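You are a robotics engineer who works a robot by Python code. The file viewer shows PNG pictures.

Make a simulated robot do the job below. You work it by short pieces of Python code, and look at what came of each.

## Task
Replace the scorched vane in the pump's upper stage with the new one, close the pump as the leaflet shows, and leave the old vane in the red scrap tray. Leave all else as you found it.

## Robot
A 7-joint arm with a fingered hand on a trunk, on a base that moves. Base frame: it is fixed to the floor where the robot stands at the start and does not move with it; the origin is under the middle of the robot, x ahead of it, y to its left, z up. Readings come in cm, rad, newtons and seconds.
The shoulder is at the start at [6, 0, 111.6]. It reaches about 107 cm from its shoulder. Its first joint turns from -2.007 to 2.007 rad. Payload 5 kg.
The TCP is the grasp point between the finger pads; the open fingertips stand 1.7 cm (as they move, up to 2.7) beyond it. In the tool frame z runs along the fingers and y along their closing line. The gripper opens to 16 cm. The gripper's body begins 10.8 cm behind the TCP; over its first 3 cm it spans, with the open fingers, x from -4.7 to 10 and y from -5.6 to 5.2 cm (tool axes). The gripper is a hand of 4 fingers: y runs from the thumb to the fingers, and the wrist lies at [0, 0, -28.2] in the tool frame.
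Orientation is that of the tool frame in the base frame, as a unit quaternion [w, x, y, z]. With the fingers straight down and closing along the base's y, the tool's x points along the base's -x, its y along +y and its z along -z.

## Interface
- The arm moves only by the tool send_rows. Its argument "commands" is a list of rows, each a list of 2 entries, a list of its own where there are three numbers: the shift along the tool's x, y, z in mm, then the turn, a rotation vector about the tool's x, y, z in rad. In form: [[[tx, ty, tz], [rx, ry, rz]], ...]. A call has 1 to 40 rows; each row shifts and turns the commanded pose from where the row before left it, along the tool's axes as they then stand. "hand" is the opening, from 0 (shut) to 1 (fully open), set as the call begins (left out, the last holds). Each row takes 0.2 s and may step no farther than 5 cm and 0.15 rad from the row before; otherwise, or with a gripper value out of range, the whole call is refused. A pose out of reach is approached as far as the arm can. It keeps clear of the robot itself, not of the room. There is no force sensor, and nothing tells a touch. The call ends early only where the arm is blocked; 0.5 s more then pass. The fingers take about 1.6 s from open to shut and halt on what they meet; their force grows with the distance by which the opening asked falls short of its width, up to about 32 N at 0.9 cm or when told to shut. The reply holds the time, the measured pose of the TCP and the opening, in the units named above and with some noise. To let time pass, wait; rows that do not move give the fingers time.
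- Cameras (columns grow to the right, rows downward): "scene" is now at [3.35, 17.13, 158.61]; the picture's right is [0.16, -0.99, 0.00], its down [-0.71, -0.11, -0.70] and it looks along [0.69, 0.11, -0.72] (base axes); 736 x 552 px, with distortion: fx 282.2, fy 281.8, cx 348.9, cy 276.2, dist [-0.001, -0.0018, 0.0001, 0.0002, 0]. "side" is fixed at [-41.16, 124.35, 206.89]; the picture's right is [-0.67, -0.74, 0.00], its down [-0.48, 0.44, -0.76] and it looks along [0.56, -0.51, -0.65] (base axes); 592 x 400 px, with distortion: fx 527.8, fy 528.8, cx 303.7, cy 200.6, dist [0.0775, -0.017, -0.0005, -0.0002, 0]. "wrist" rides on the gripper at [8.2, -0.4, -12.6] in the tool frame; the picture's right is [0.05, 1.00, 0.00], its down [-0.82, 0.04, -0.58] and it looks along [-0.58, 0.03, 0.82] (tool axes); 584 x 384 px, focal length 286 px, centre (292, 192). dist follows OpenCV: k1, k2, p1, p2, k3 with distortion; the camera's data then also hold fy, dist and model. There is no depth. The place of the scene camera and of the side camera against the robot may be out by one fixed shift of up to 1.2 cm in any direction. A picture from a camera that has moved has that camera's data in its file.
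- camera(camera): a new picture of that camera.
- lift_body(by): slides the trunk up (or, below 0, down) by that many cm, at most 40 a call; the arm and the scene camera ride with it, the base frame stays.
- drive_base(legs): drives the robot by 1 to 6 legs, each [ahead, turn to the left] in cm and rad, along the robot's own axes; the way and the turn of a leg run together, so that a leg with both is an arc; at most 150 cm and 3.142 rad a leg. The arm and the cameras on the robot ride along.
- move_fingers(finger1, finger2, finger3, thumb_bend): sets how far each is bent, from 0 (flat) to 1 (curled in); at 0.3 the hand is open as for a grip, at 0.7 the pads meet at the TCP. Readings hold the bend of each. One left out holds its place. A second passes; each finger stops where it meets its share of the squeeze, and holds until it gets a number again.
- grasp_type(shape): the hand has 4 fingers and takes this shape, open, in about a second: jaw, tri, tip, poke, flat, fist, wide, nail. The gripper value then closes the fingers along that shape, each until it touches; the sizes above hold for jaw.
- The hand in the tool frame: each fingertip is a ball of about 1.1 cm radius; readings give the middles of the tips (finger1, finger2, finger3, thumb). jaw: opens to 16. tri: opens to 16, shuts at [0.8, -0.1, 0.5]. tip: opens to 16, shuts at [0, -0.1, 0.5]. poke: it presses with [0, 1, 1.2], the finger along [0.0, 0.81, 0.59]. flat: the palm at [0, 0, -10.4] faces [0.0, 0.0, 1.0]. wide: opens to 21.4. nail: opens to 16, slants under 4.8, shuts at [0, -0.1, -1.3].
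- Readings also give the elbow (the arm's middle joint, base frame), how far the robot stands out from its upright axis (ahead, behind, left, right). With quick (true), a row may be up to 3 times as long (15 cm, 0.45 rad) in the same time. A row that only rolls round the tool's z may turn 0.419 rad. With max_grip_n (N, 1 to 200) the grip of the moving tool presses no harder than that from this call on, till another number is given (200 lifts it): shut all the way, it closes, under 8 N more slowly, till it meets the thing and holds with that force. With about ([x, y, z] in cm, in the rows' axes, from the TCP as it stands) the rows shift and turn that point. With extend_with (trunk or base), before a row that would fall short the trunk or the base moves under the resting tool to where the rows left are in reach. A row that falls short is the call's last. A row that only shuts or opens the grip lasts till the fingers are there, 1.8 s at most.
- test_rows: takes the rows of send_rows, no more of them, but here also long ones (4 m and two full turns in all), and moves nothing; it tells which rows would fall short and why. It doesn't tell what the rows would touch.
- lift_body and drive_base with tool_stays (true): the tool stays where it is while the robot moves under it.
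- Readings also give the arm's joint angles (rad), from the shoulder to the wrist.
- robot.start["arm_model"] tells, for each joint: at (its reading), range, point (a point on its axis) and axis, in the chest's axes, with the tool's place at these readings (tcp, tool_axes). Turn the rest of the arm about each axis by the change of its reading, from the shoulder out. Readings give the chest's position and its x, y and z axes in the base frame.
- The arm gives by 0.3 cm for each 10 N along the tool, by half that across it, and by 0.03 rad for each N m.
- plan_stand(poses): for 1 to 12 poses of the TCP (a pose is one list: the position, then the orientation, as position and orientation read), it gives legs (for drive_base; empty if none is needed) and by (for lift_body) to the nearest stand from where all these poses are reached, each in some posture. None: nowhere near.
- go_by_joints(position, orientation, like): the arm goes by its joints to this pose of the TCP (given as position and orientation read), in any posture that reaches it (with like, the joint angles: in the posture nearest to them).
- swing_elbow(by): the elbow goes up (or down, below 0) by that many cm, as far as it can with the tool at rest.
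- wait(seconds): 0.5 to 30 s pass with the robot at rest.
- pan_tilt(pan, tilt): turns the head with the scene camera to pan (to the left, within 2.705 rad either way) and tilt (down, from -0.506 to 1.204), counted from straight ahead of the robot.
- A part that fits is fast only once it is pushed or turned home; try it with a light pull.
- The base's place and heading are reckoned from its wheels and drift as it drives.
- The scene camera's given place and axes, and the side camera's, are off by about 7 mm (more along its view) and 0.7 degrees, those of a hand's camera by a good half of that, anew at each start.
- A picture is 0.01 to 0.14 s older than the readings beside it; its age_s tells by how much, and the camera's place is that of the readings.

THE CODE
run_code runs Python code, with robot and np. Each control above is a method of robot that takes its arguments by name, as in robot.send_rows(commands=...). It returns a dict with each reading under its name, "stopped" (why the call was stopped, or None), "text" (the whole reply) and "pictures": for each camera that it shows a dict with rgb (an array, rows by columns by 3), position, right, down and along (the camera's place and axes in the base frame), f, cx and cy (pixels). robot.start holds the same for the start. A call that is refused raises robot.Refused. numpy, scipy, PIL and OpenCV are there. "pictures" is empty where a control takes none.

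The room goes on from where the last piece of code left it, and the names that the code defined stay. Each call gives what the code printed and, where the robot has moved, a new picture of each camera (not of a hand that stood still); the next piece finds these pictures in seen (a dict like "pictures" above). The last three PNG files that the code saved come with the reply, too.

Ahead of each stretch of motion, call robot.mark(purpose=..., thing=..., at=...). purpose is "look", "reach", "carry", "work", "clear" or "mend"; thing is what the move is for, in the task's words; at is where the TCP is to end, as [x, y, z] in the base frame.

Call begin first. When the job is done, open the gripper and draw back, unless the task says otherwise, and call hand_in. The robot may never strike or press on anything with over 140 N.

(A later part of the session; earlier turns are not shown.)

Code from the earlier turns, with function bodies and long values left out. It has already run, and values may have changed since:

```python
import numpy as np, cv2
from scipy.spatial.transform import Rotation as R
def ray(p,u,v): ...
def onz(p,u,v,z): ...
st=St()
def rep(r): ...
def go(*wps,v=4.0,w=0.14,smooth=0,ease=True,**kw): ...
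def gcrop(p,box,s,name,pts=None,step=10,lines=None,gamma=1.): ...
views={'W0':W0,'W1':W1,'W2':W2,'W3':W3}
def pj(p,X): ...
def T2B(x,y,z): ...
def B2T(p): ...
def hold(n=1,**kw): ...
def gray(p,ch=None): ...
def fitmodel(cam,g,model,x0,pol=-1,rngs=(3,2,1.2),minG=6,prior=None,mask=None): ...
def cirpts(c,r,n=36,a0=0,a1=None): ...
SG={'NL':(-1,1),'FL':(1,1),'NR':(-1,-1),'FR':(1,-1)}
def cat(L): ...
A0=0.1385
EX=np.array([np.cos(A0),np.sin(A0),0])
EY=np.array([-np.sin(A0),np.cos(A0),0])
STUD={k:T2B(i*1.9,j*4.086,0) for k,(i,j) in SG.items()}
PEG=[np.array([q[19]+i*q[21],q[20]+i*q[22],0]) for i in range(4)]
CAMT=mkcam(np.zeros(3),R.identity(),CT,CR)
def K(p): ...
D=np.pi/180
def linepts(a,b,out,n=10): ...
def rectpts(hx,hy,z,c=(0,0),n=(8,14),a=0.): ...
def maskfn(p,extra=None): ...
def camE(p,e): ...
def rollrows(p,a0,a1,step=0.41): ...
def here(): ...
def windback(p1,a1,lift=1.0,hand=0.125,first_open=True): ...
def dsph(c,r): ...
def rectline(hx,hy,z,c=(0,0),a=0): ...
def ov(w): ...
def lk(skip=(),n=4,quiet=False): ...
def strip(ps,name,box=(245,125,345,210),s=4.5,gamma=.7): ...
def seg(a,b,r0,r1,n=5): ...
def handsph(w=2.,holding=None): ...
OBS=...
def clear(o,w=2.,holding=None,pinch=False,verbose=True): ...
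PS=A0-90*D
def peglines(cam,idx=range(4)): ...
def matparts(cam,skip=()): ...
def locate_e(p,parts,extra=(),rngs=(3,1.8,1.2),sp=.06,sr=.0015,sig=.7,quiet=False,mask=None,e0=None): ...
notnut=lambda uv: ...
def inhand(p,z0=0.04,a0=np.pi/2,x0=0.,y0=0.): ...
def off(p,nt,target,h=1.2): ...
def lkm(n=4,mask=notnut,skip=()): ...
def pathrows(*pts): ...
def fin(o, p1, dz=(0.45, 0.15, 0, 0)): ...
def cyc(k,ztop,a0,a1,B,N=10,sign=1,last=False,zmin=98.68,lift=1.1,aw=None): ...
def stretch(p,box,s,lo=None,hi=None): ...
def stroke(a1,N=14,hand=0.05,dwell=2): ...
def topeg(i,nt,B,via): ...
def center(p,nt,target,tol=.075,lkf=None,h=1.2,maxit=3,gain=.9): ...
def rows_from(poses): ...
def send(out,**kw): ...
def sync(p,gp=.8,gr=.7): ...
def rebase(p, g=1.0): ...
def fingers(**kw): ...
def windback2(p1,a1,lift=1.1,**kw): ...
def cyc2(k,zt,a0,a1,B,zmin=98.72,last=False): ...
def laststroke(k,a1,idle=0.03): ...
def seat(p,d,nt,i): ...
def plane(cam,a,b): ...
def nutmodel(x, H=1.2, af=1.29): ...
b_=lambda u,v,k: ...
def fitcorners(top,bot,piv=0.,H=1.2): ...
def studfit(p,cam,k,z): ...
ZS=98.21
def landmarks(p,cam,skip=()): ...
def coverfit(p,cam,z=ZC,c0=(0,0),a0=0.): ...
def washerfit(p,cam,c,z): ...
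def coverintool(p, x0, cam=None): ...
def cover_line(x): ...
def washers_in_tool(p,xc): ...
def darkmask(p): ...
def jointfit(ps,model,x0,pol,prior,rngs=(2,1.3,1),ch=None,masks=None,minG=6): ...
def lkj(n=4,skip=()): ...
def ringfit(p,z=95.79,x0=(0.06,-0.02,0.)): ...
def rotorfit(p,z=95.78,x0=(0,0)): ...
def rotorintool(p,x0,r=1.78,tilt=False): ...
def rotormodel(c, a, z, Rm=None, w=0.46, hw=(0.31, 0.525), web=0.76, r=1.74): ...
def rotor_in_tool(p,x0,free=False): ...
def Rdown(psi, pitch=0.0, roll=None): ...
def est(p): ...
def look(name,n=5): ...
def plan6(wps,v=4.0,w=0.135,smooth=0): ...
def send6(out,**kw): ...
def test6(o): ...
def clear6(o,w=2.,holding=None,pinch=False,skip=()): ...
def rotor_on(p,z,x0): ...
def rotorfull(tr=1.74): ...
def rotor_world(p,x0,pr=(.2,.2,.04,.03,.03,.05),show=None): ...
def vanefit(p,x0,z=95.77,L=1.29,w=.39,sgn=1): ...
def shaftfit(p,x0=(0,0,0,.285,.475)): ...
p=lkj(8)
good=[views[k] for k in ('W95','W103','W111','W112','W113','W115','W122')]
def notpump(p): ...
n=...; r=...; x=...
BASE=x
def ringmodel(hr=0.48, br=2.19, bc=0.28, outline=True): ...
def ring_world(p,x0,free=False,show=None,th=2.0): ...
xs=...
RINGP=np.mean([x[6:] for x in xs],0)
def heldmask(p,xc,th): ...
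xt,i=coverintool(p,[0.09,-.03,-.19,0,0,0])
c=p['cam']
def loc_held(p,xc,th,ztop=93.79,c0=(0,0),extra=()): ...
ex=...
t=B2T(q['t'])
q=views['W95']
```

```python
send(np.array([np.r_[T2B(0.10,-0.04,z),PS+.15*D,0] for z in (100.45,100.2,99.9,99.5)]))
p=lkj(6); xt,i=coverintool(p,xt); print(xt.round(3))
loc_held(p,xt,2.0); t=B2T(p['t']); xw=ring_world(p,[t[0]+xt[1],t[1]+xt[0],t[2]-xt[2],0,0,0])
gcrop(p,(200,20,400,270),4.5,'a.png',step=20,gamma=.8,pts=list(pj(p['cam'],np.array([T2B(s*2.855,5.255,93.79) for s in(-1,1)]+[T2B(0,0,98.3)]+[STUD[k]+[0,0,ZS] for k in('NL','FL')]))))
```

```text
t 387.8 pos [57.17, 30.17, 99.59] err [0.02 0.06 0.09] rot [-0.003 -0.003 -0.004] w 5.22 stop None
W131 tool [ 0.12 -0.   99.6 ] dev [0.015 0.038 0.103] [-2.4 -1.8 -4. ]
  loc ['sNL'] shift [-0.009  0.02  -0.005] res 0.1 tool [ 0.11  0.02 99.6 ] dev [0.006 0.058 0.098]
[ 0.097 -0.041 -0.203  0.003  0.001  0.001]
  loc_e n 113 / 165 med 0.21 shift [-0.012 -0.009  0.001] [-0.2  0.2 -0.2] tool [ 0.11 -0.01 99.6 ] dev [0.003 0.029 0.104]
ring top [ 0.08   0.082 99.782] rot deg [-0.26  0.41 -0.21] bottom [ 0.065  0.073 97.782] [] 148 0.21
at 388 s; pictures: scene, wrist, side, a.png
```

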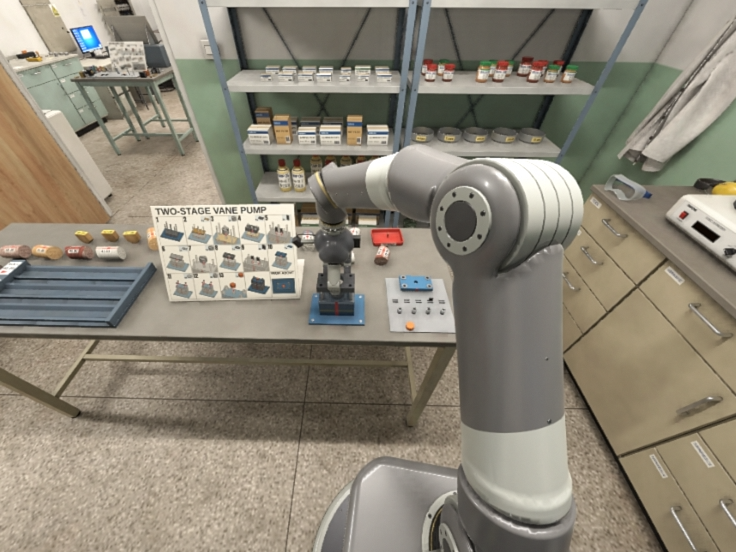

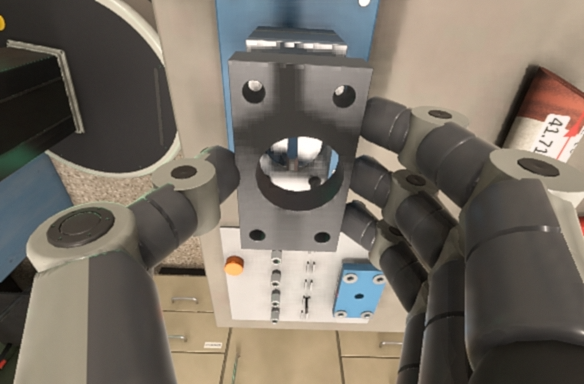

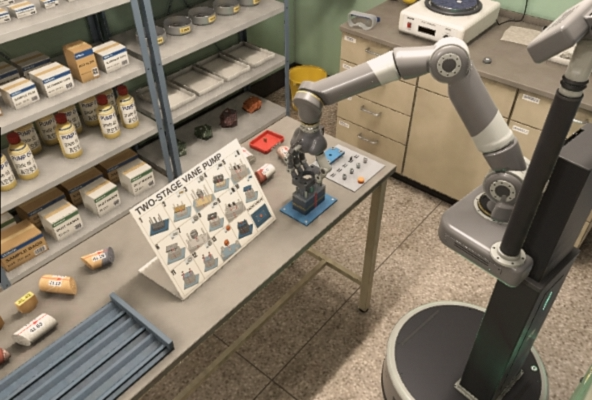

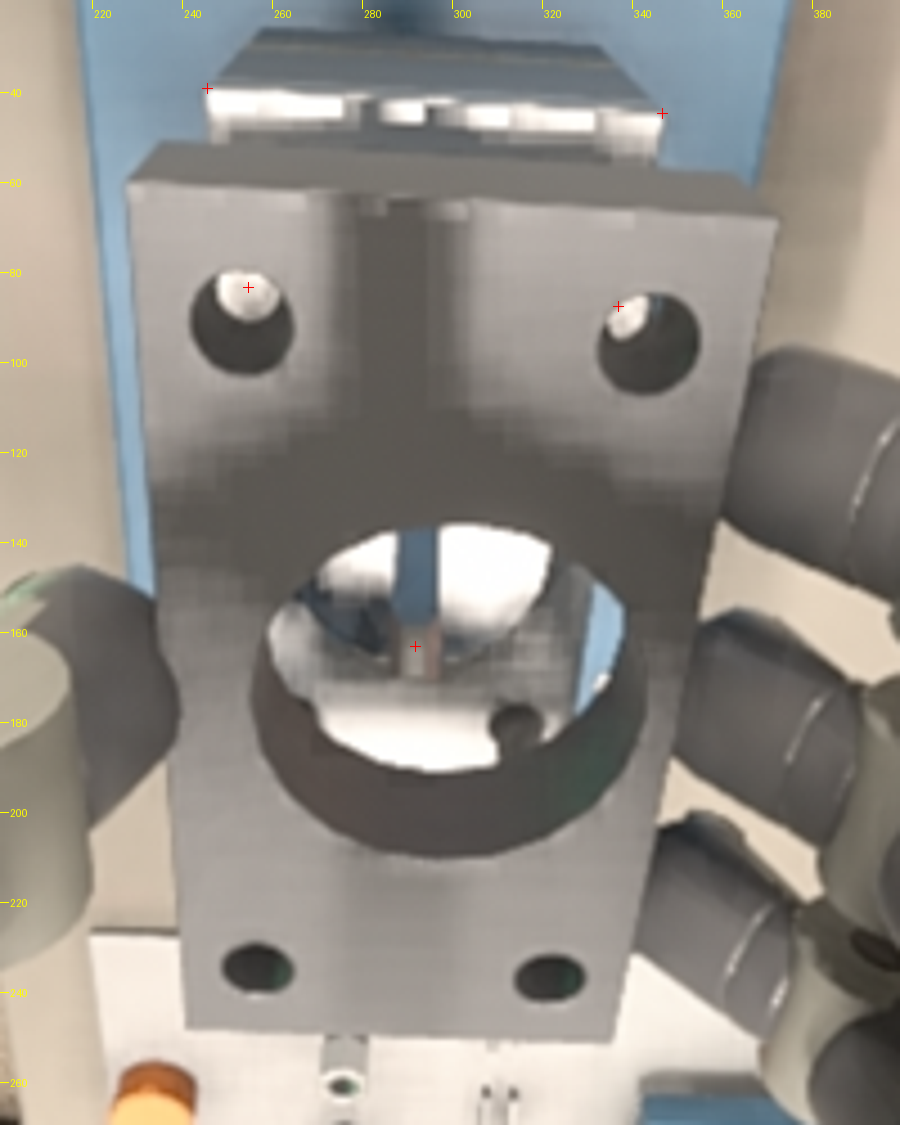

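```python
send(np.array([np.r_[T2B(0.06,-0.05,z),PS+.3*D,0] for z in (99.0,98.3,97.85,97.68)]))
p=lkj(6); xt,i=coverintool(p,xt); print(xt.round(3))
loc_held(p,xt,2.0,extra=p['L']); t=B2T(p['t']); xw=ring_world(p,[t[0]+xt[1],t[1]+xt[0],t[2]-xt[2],0,0,0])
gcrop(p,(200,20,400,270),4.5,'a.png',step=20,gamma=.8,pts=list(pj(p['cam'],np.array([T2B(s*2.855,5.255,93.79) for s in(-1,1)]+[T2B(0,0,98.3)]+[STUD[k]+[0,0,ZS] for k in SG]))))
```

```text
t 389.0 pos [57.18, 30.16, 97.78] err [0.07 0.07 0.1 ] rot [-0.006 -0.     0.002] w 5.19 stop None
W132 tool [ 0.12 -0.09 97.77] dev [ 0.064 -0.032  0.093] [-4.6 -1.1  1.4]
  loc ['sNL', 'sFL', 'sNR', 'sFR'] shift [-0.009  0.033  0.012] res 0.5 tool [ 0.12 -0.06 97.79] dev [0.056 0.001 0.105]
[ 0.1   -0.048 -0.2    0.004  0.001  0.003]
  loc_e n 126 / 176 med 0.25 shift [-0.008  0.031  0.008] [ 1.   0.1 -0.1] tool [ 0.12 -0.06 97.78] dev [ 0.056 -0.001  0.101]
ring top [ 0.074  0.04  97.952] rot deg [-0.39  0.14  0.03] bottom [ 0.069  0.027 95.952] [] 134 0.18
at 389 s; pictures: scene, wrist, side, a.png
```

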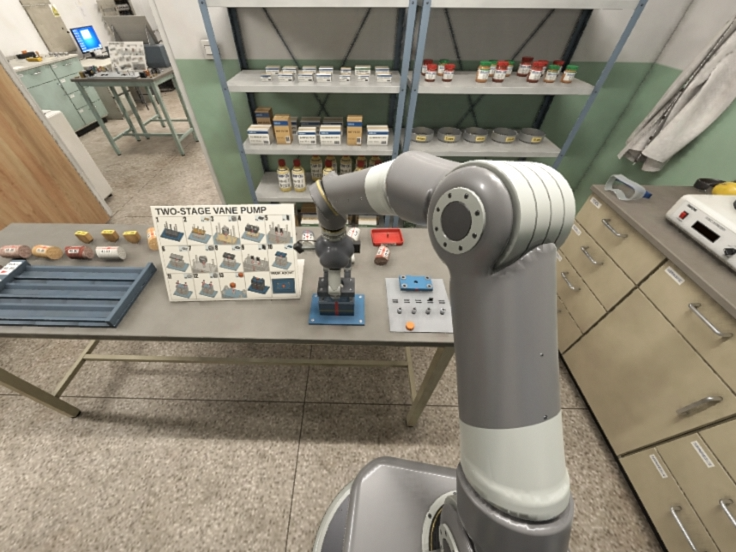

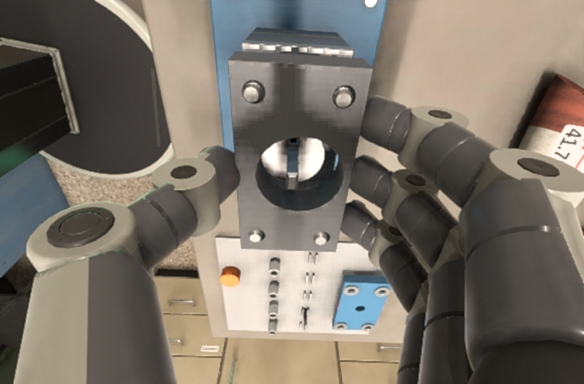

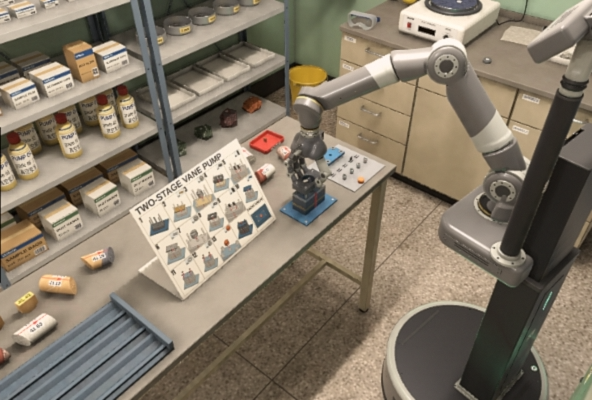

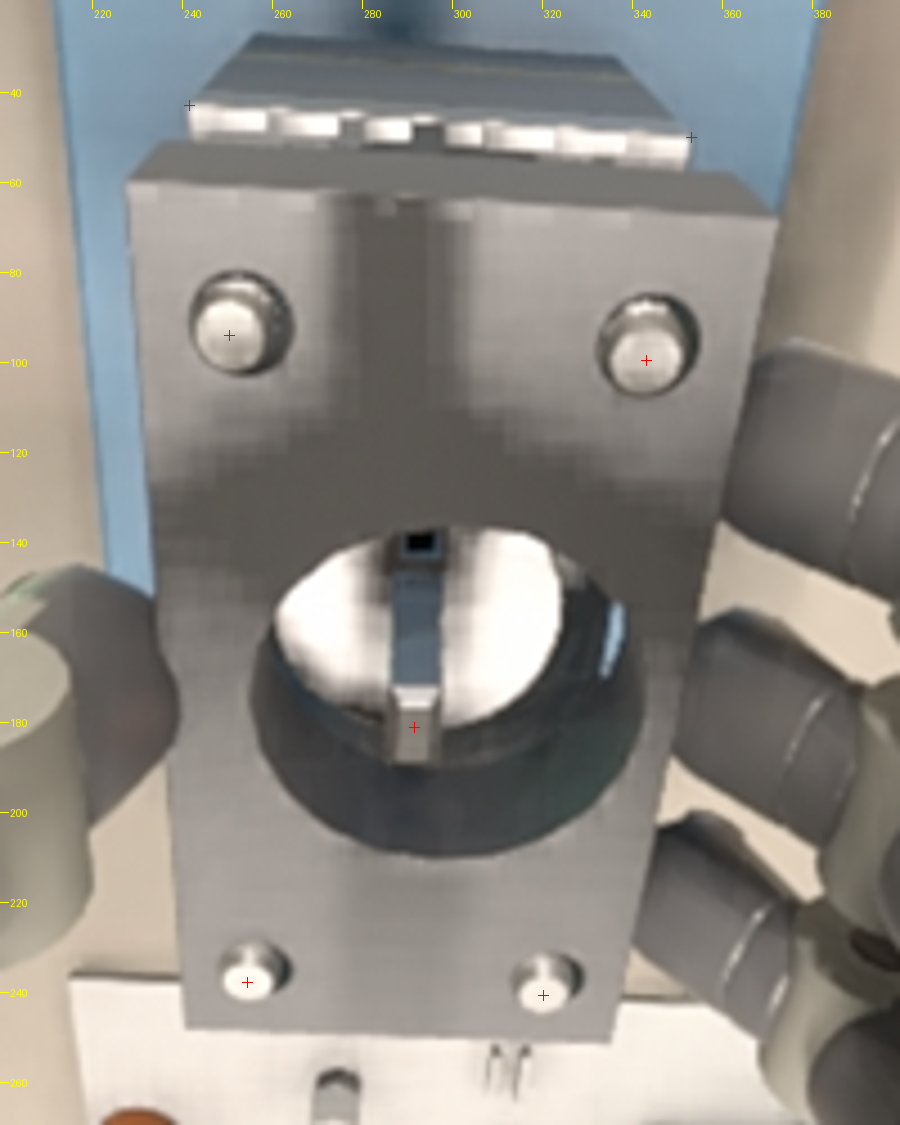

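```python
send(np.array([np.r_[T2B(0.03,-0.04,z),PS+.3*D,0] for z in (97.5,97.3,97.05)]))
p=lkj(6); xt,i=coverintool(p,xt); print(xt.round(3))
loc_held(p,xt,2.0,extra=p['L']); t=B2T(p['t']); xw=ring_world(p,[t[0]+xt[1],t[1]+xt[0],t[2]-xt[2],0,0,0])
gcrop(p,(240,110,360,230),8,'a.png',step=20,gamma=.7)
```

```text
t 390.0 pos [57.26, 30.18, 97.18] err [0.18 0.08 0.13] rot [-0.006 -0.     0.002] w 5.19 stop None
W133 tool [ 0.12  0.01 97.15] dev [0.084 0.065 0.1  ] [-4.4 -0.5  0.8]
  loc ['sNL', 'sFL', 'sNR', 'sFR'] shift [-0.008 -0.007  0.045] res 0.3 tool [ 0.11  0.01 97.19] dev [0.076 0.058 0.145]
[ 0.098 -0.049 -0.193  0.003  0.001  0.003]
  loc_e n 107 / 156 med 0.23 shift [-0.007 -0.005  0.045] [ 1.2 -0.2  0.2] tool [ 0.11  0.01 97.19] dev [0.077 0.06  0.145]
ring top [ 0.072  0.106 97.361] rot deg [-0.3   0.29  0.01] bottom [ 0.062  0.096 95.361] [] 136 0.18
at 390 s; pictures: scene, wrist, side, a.png
```

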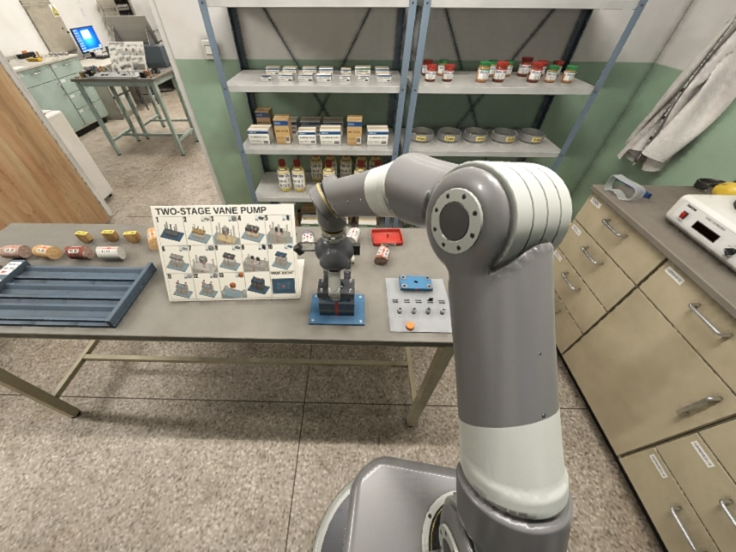

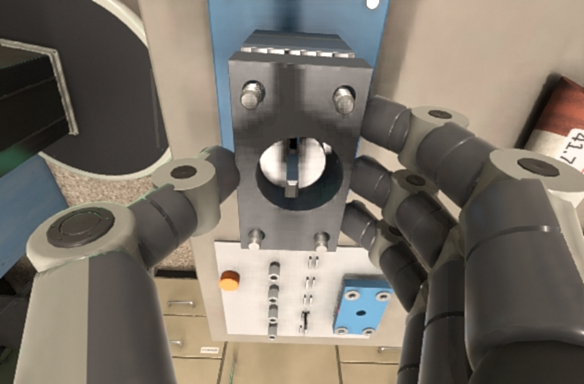

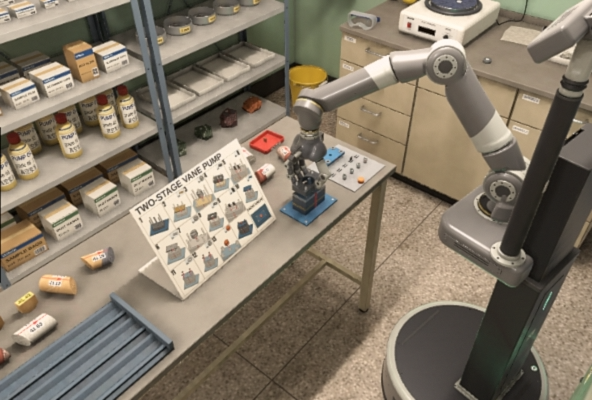

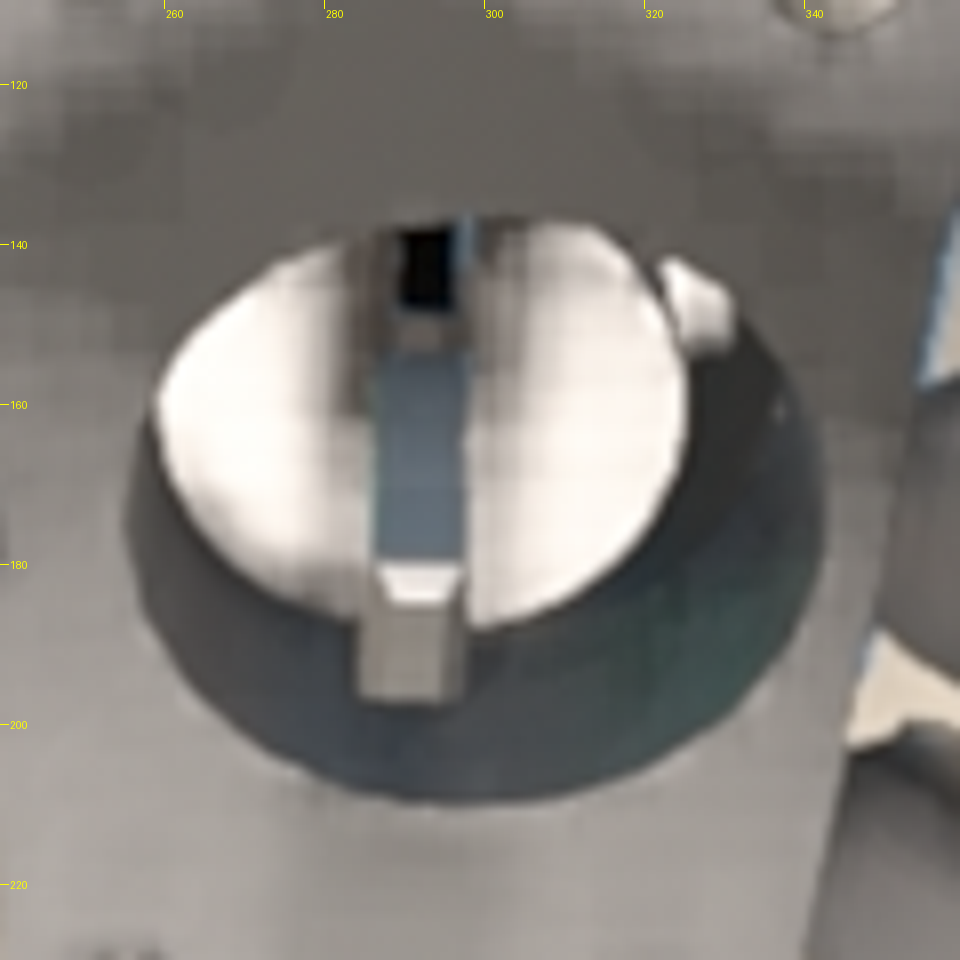

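```python
send(np.array([np.r_[T2B(x_,y_,z),PS+.3*D,0] for x_,y_,z in ((0.,-.07,96.6),(-.02,-.1,96.1),(-.03,-.12,95.7),(-.03,-.12,95.47))]))
p=lkj(6); xt,i=coverintool(p,xt); print(xt.round(3))
t=B2T(p['t']); xw=ring_world(p,[t[0]+xt[1],t[1]+xt[0],t[2]-xt[2],0,0,0]); print('vane',vanefit(p,(0,1.45,0)))
gcrop(p,(240,110,360,230),8,'a.png',step=20,gamma=.7)
```

```text
t 390.9 pos [57.1, 30.19, 95.71] err [0.07 0.18 0.24] rot [-0.003 -0.003  0.004] w 5.19 stop None
W134 tool [ 0.03 -0.07 95.62] dev [0.056 0.056 0.146] [-2.8 -2.5  2.1]
  loc [] shift [0. 0. 0.] res None tool [ 0.03 -0.07 95.62] dev [0.056 0.056 0.146]
[ 0.088 -0.053 -0.213 -0.004  0.004  0.003]
ring top [-0.009  0.014 95.789] rot deg [0.09 0.07 0.22] bottom [-0.011  0.017 93.789] [] 138 0.17
vane (array([-0.019,  1.409,  0.018]), 23, 0.12)
at 391 s; pictures: scene, wrist, side, a.png
```

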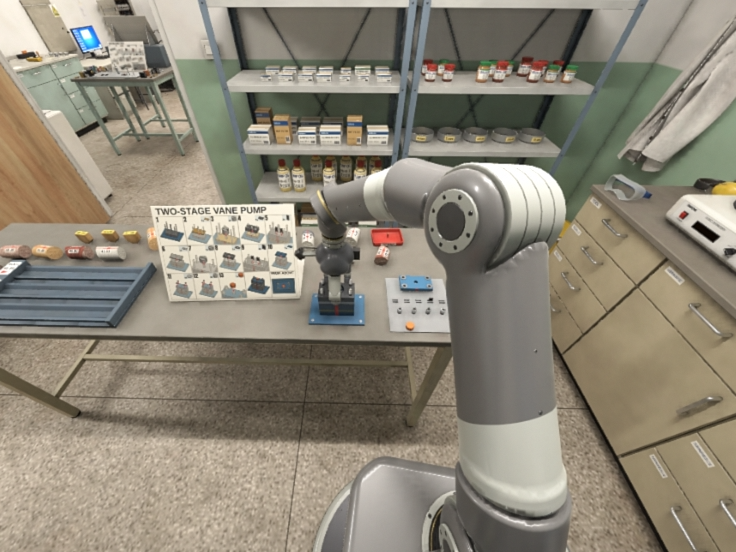

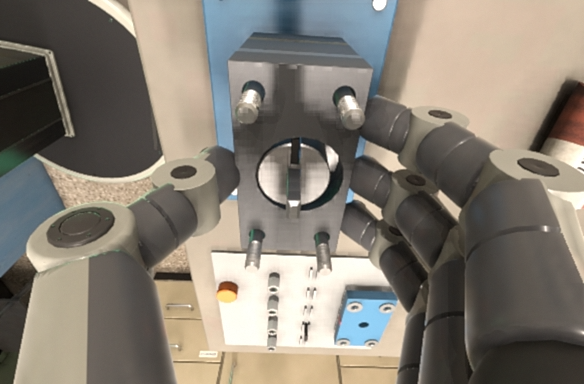

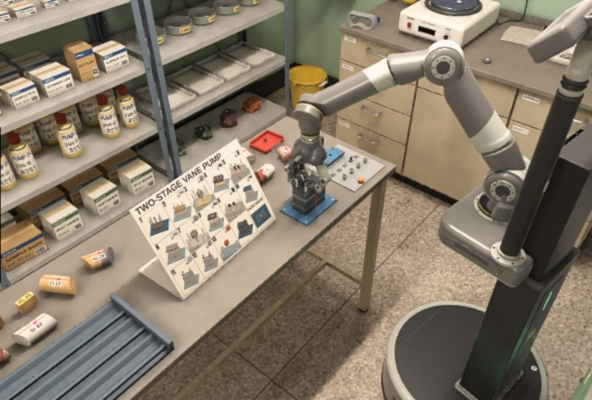

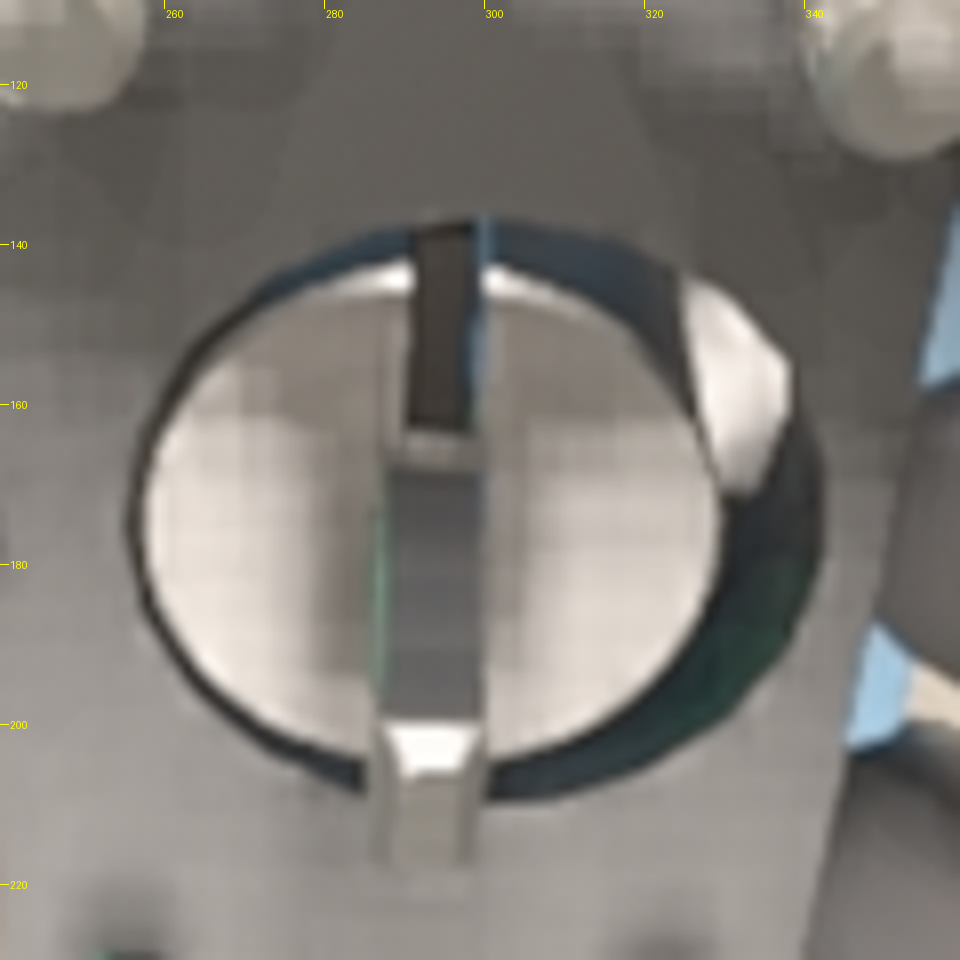

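```python
robot.mark(purpose='clear',thing='upper ring of the pump',at=list(T2B(0,0,101.5)))
hold(2,hand=0.44)
p=lkj(6); t=B2T(p['t']); xw=ring_world(p,[0,0,95.79,0,0,0])
def onx(u,v,x):
    o,d=ray(CAMT,u,v); return (o+d*(x-o[0])/d[0]).round(2)
for x_ in (1.0,1.2,1.35):
    print(x_,'thumb knuckle',onx(218,171.5,x_),'edge',onx(249,174,x_),'2nd',onx(117,215,x_+.2),'finger',onx(380,176,x_),'edge',onx(357,174,x_))
gcrop(views['W113'],(60,130,480,330),3.2,'a.png',step=20,gamma=.8)
gcrop(views['W110'],(370,290,430,370),12,'b.png',step=10)
print([k for k,v in views.items() if 'cmd' in v and B2T(v['cmd'][0])[1]<-26.5])
```

```text
t 392.3 pos [57.05, 30.09, 95.5] err [0.02 0.08 0.03] rot [-0.004 -0.002  0.004] w 6.98 stop None
W135 tool [-0.06 -0.06 95.49] dev [-0.036  0.06   0.023] [-3.1 -0.6  2. ]
  loc [] shift [0. 0. 0.] res None tool [-0.06 -0.06 95.49] dev [-0.036  0.06   0.023]
ring top [ 0.001  0.013 95.794] rot deg [0.21 0.23 0.17] bottom [-0.007  0.02  93.794] [] 132 0.2
1.0 thumb knuckle [ 1.   -3.41 -1.44] edge [ 1.   -2.03 -1.53] 2nd [ 1.2  -6.08 -4.81] finger [ 1.    3.87 -1.21] edge [ 1.    2.83 -1.12]
1.2 thumb knuckle [ 1.2  -3.32 -1.76] edge [ 1.2  -1.99 -1.85] 2nd [ 1.4  -5.91 -5.03] finger [ 1.2   3.75 -1.53] edge [ 1.2   2.74 -1.45]
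1.35 thumb knuckle [ 1.35 -3.26 -2.  ] edge [ 1.35 -1.95 -2.08] 2nd [ 1.55 -5.78 -5.2 ] finger [ 1.35  3.65 -1.78] edge [ 1.35  2.66 -1.7 ]
['W61', 'W62', 'W63', 'W64', 'W65', 'W66', 'W79', 'W80', 'W81', 'W82', 'W83', 'W84', 'W85']
at 392 s; pictures: scene, wrist, side, a.png, b.png
```

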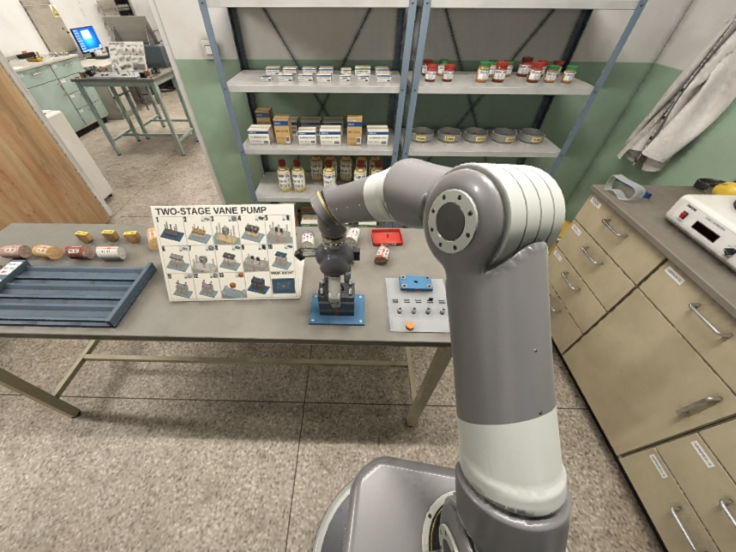

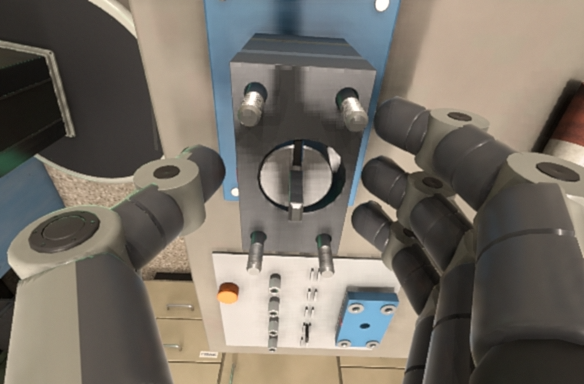

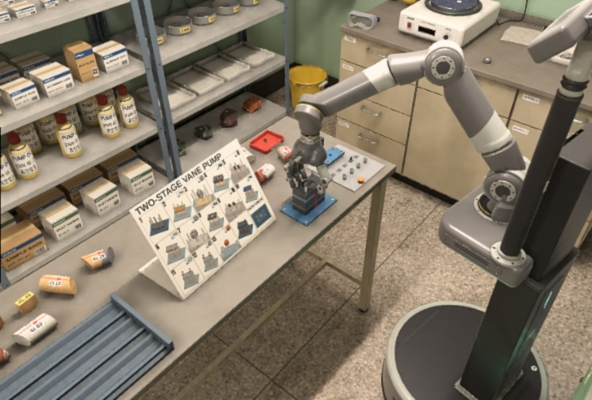

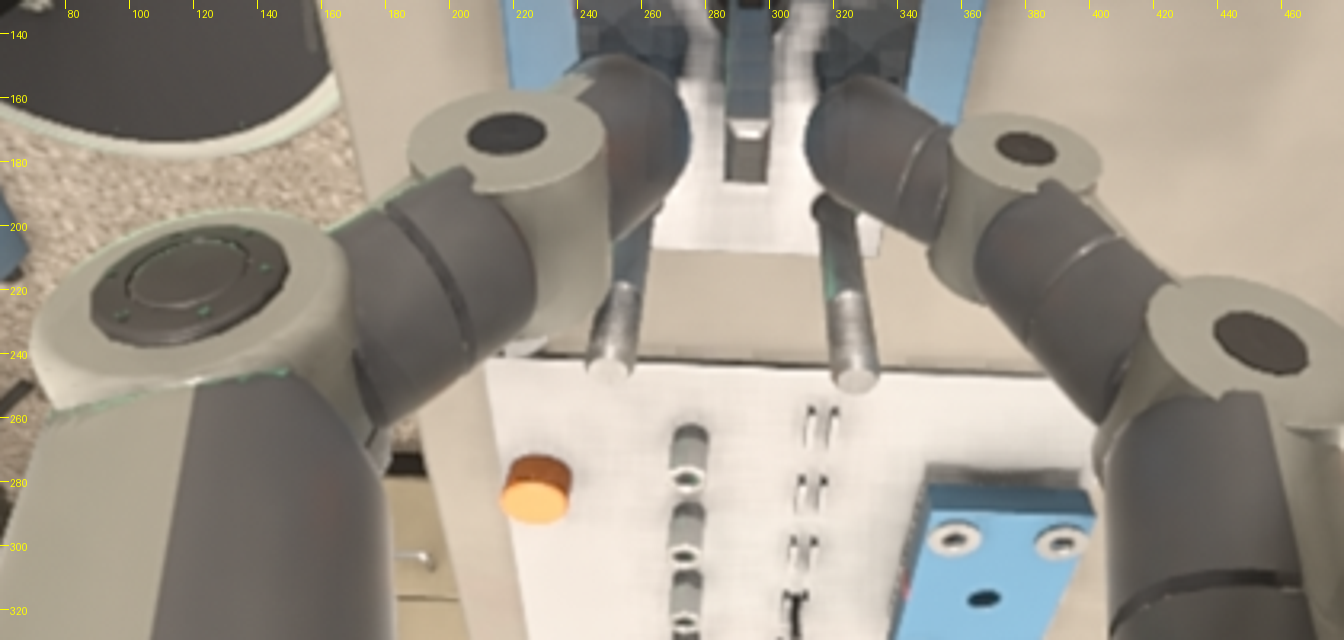

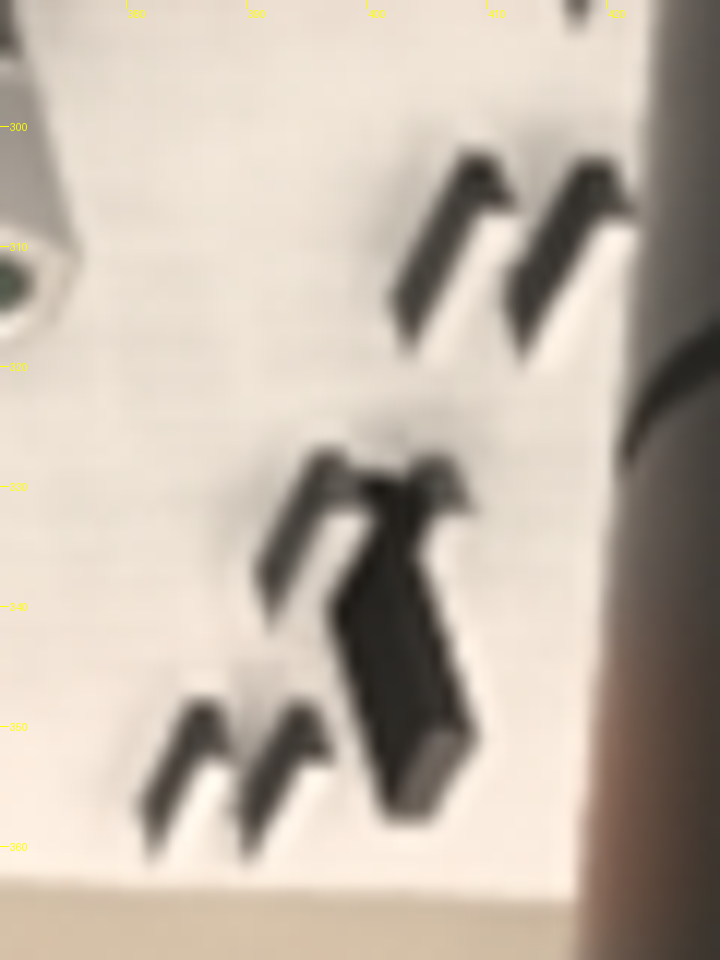

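```python
OBS.pop('ring',None); OBS['cover']=((7.4,-31,86),(13.25,-20.4,88.9))
for i_ in range(4): c_=B2T(PEG[i_]); OBS['nut%d'%i_]=((c_[0]-.7,c_[1]-.75,86),(c_[0]+.7,c_[1]+.75,88.56))
def boxmodel(x,cam,L=1.29,w=.39,H=1.98):
    # silhouette edges of an upright vane; x = top centre (table), yaw
    ey=-np.sin(x[3])*EX+np.cos(x[3])*EY; ex=np.cos(x[3])*EX+np.sin(x[3])*EY; c=T2B(*x[:3]); up=np.array([0,0,1.])
    sx=np.sign((cam['position']-c)@ex); sy=np.sign((cam['position']-c)@ey); P=lambda a,b,h:c+a*sx*w/2*ex+b*sy*L/2*ey-h*up
    return cat([linepts(P(-1,-1,0),P(-1,1,0),-sx*ex,8),linepts(P(-1,-1,0),P(1,-1,0),-sy*ey,3),linepts(P(1,-1,0),P(1,-1,1.2),-sy*ey+sx*ex*.5,7),linepts(P(-1,1,0),P(-1,1,1.2),-sx*ex,7)])
for k in ('W108','W109','W110','W118','W119','W120'):
    q=views[k]; x,i=fitmodel(q['cam'],gray(q),lambda x:boxmodel([x[0],x[1],88.55,0],q['cam']),[3.5,-29.8],pol=1,rngs=(3,1.5,1),prior=[.3,.3]); print(k,x.round(3),i['n'],round(i['rms'],2))
go((T2B(0.,-0.6,101.3),PS),v=2.6)
r=robot.grasp_type(shape='tip'); rep(r)
p=lk(n=8); xw=ring_world(p,[0,0,95.79,0,0,0]); print('vane',vanefit(p,(0,1.45,0)), 'rotor',rotor_on(p,95.78,(0,0,0)))
gcrop(p,(245,60,345,180),9,'a.png',step=10,gamma=1.5)
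```

```text
W108 [  3.445 -29.635] 22 0.2
W109 [  3.453 -29.632] 19 0.11
W110 [  3.468 -29.672] 17 0.04
W118 [  3.471 -29.663] 19 0.11
W119 [  3.446 -29.637] 19 0.11
W120 [  3.446 -29.64 ] 19 0.08
t 393.6 pos [57.04, 29.72, 101.47] err [-0.09  0.18  0.17] rot [-0.004 -0.005 -0.001] w 6.99 stop None
t 394.5 pos [57.05, 29.75, 101.49] err [-0.08  0.21  0.19] rot [-0.003 -0.003  0.   ] w 15.91 stop None
W136 tool [ -0.09  -0.45 101.39] dev [-0.106  0.138  0.092] [-2.1 -2.4 -0.9]
  loc ['sNL', 'sFL', 'sNR', 'sFR'] shift [-0.007 -0.022  0.024] res 0.6 tool [ -0.1   -0.47 101.42] dev [-0.113  0.116  0.116]
ring top [ 0.005  0.052 95.729] rot deg [-0.38 -0.26  0.24] bottom [ 0.014  0.039 93.729] [] 139 0.14
vane (array([0.024, 1.454, 0.02 ]), 24, 0.2) rotor (array([ 0.019,  0.052, -0.008]), 43, 0.27)
at 394 s; pictures: scene, wrist, side, a.png
```

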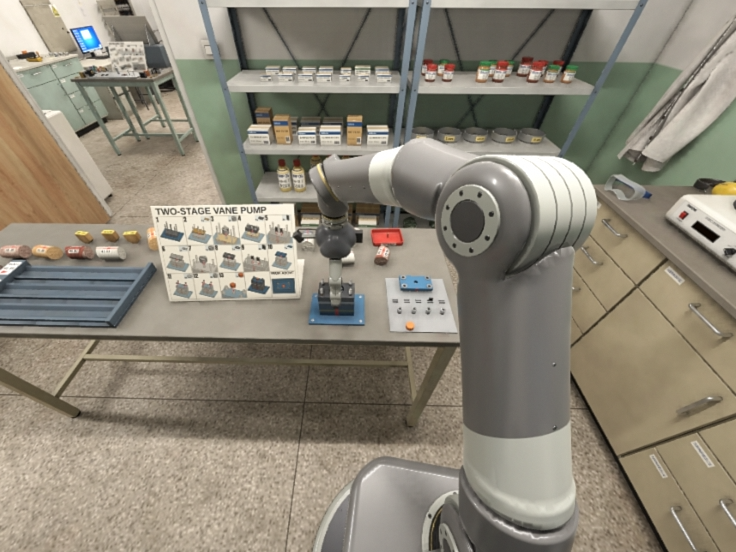

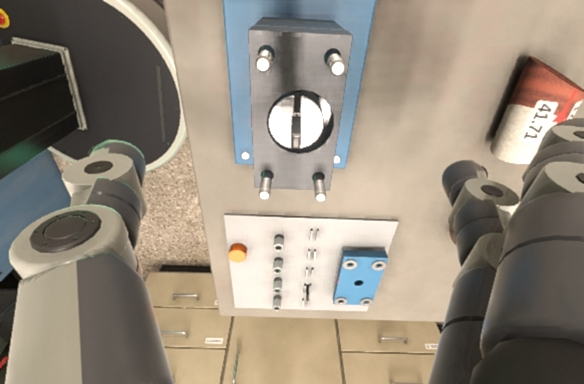

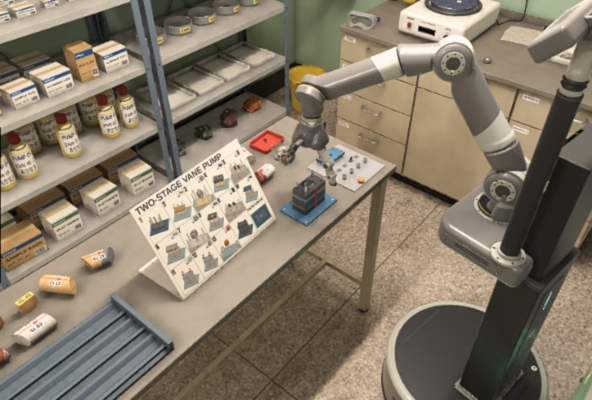

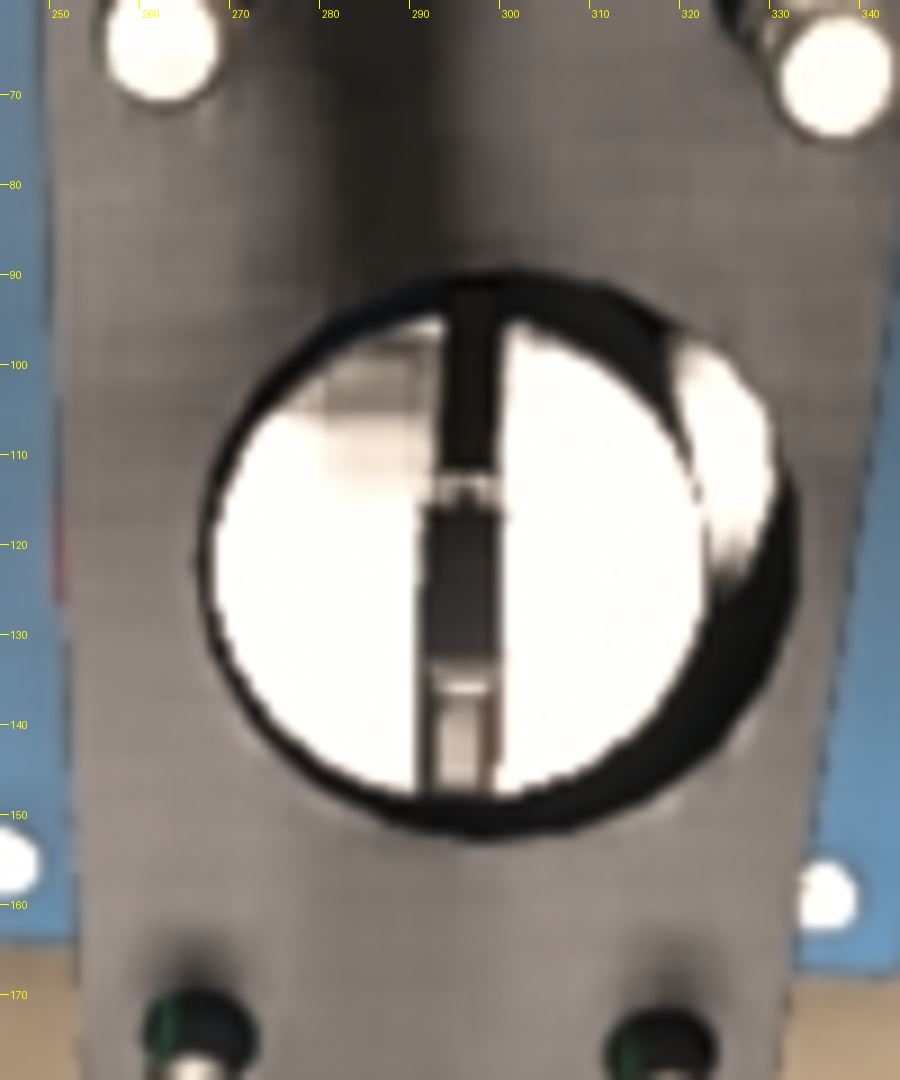

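```python
def ontz(u,v,z):
    o,d=ray(CAMT,u,v); return (o+d*(z-o[2])/d[2]).round(3)
print('old vane in tool: top',ontz(296.4,163,-.03),'bottom',ontz(292.6,146.2,1.95),'far top',ontz(296,184.3,-.03))
RV=6.5*D
NV=(3.35,-29.53)
robot.mark(purpose='reach',thing='new vane',at=list(T2B(*NV,88.77)))
o=plan6([(T2B(1.2,-11,101.2),PS,0,2*D),(T2B(*NV,95.5),PS,0,RV),(T2B(*NV,90.6),PS,0,RV)],v=3.8,smooth=2.)
clear6(np.vstack([o[5:],np.r_[T2B(*NV,88.77),PS,0,RV]]),1.6,False,True,skip=('pump',)); print([tuple(map(float,B2T(a[:3]))) for a in o])
```

```text
old vane in tool: top [ 0.807  0.084 -0.03 ] bottom [ 0.717 -0.098  1.95 ] far top [-0.449  0.139 -0.03 ]
clear {'table': 0.3, 'vane': 0.3, 'cover': 0.6, 'nut1': 3.8, 'nut2': -0.0, 'nut3': 1.2}
[(0.19, -2.21, 101.28), (0.54, -5.25, 101.26), (0.95, -8.82, 101.22), (1.36, -12.35, 100.78), (1.75, -15.77, 99.73), (2.15, -19.19, 98.68), (2.55, -22.61, 97.63), (2.94, -26.02, 96.58), (3.32, -29.28, 95.24), (3.35, -29.53, 92.22), (3.35, -29.53, 90.6)]
at 394 s; pictures: none, as the robot has not moved
```

```python
RV=5.5*D
o=plan6([(T2B(1.2,-11,101.2),PS,0,2*D),(T2B(*NV,95.5),PS,0,RV),(T2B(*NV,90.5),PS,0,RV)],v=3.8,smooth=2.)
send6(o,hand=0.10)
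p=lkm(6); print(st.last['fingertips'])
gcrop(p,(130,20,460,280),4,'a.png',step=20,gamma=.8)
```

```text
t 397.2 pos [64.28, 1.56, 90.54] err [-0.16  0.21  0.04] rot [ 0.002 -0.003 -0.001] w 2.16 stop None
W137 tool [  3.17 -29.37  90.49] dev [-0.2    0.138 -0.012] [ 0.4 -1.4 -1.5]
  loc_e n 52 / 68 med 0.24 shift [ 0.003  0.131 -0.01 ] [-0.1  0.4 -0.7] tool [  3.19 -29.24  90.48] dev [-0.197  0.269 -0.023]
[[3.0, 12.09, -1.12], [-0.01, 1.41, 0.55], [-2.96, 12.3, -1.17], [0.0, -2.61, 0.37]]
at 397 s; pictures: scene, wrist, side, a.png
```

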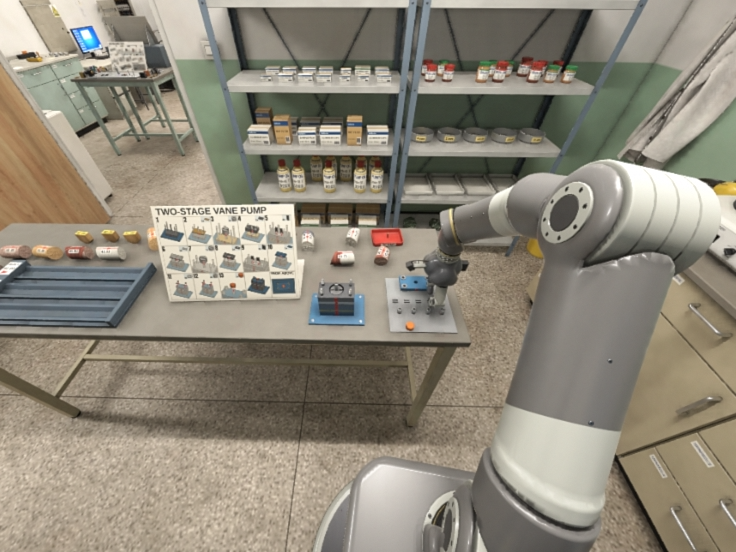

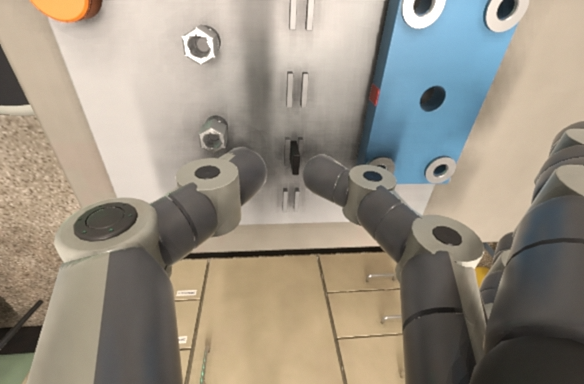

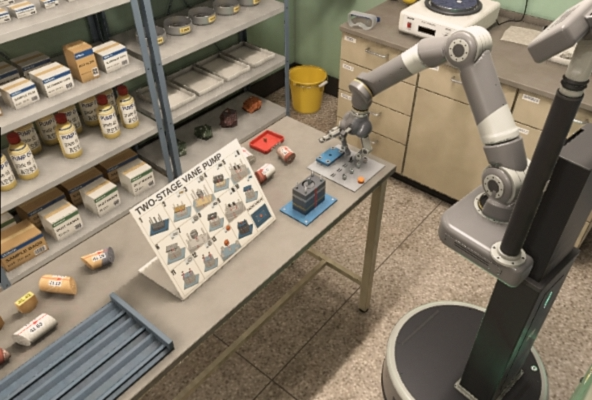

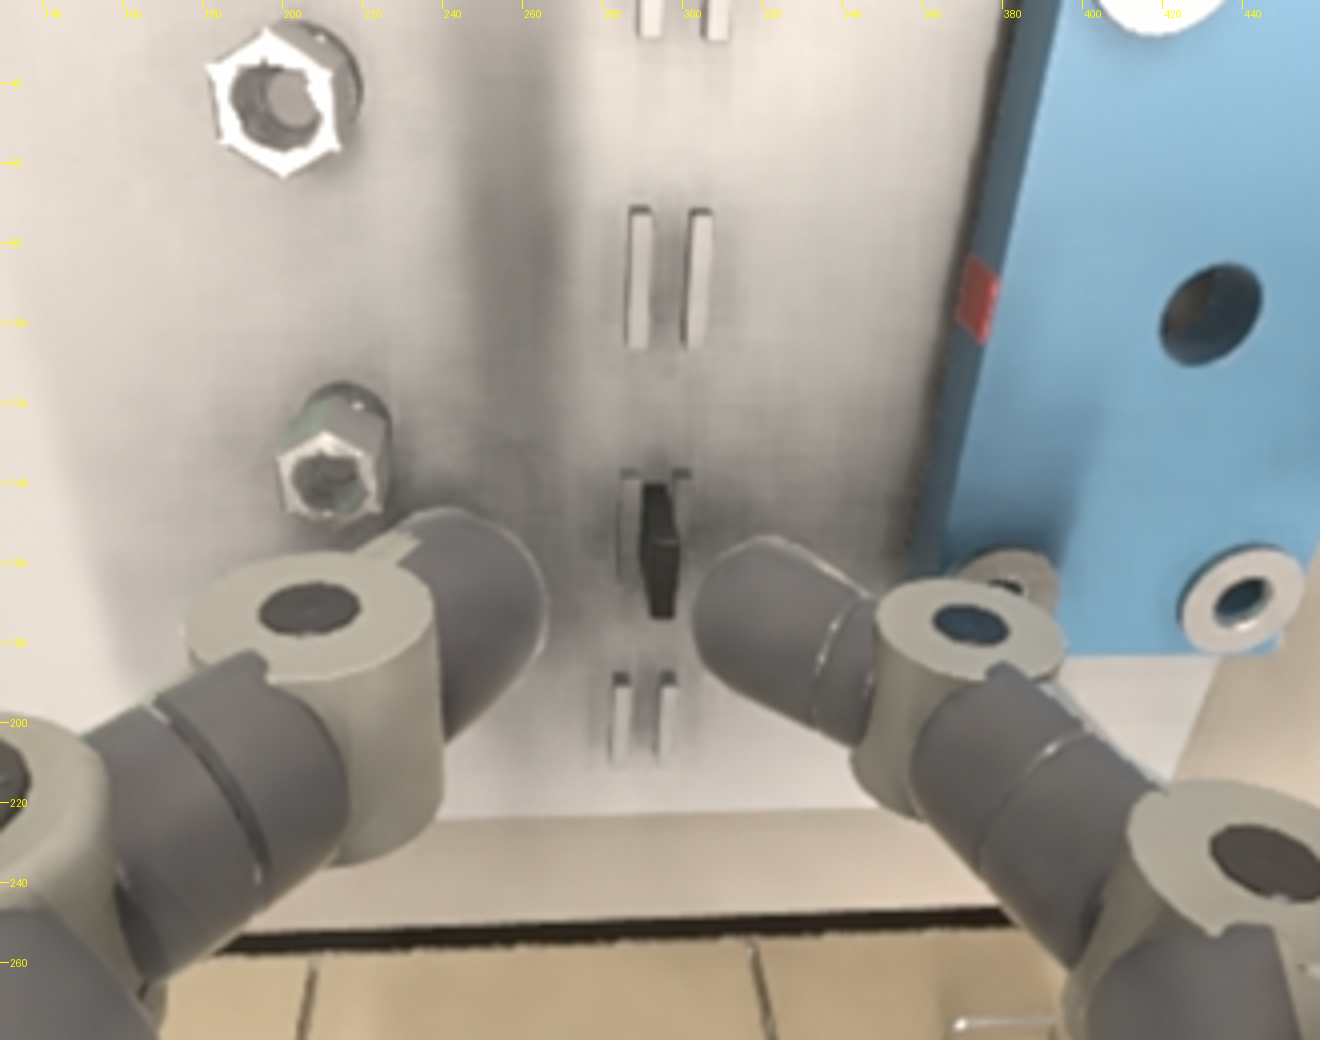

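```python
c=p['cam']
gcrop(p,(275,130,315,185),20,'a.png',step=5,gamma=.6)
for z in (88.45,88.55,88.65): print(z,[tuple(map(float,B2T(onz(c,u,v,z))[:2])) for u,v in ((292,154.5),(299,154.5),(291.7,173.8),(297.8,174))])
print('foot',B2T(onz(c,293,140,86.58)))
r=robot.camera(camera='wrist'); print(r.get('fingertips'),r.get('gripper_width'))
```

```text
88.45 [(3.29, -29.07), (3.68, -29.07), (3.33, -30.35), (3.69, -30.36)]
88.55 [(3.27, -29.02), (3.67, -29.02), (3.32, -30.28), (3.68, -30.3)]
88.65 [(3.26, -28.96), (3.65, -28.97), (3.31, -30.22), (3.66, -30.24)]
foot [  3.53 -29.08  86.58]
None None
at 397 s; pictures: a.png
```

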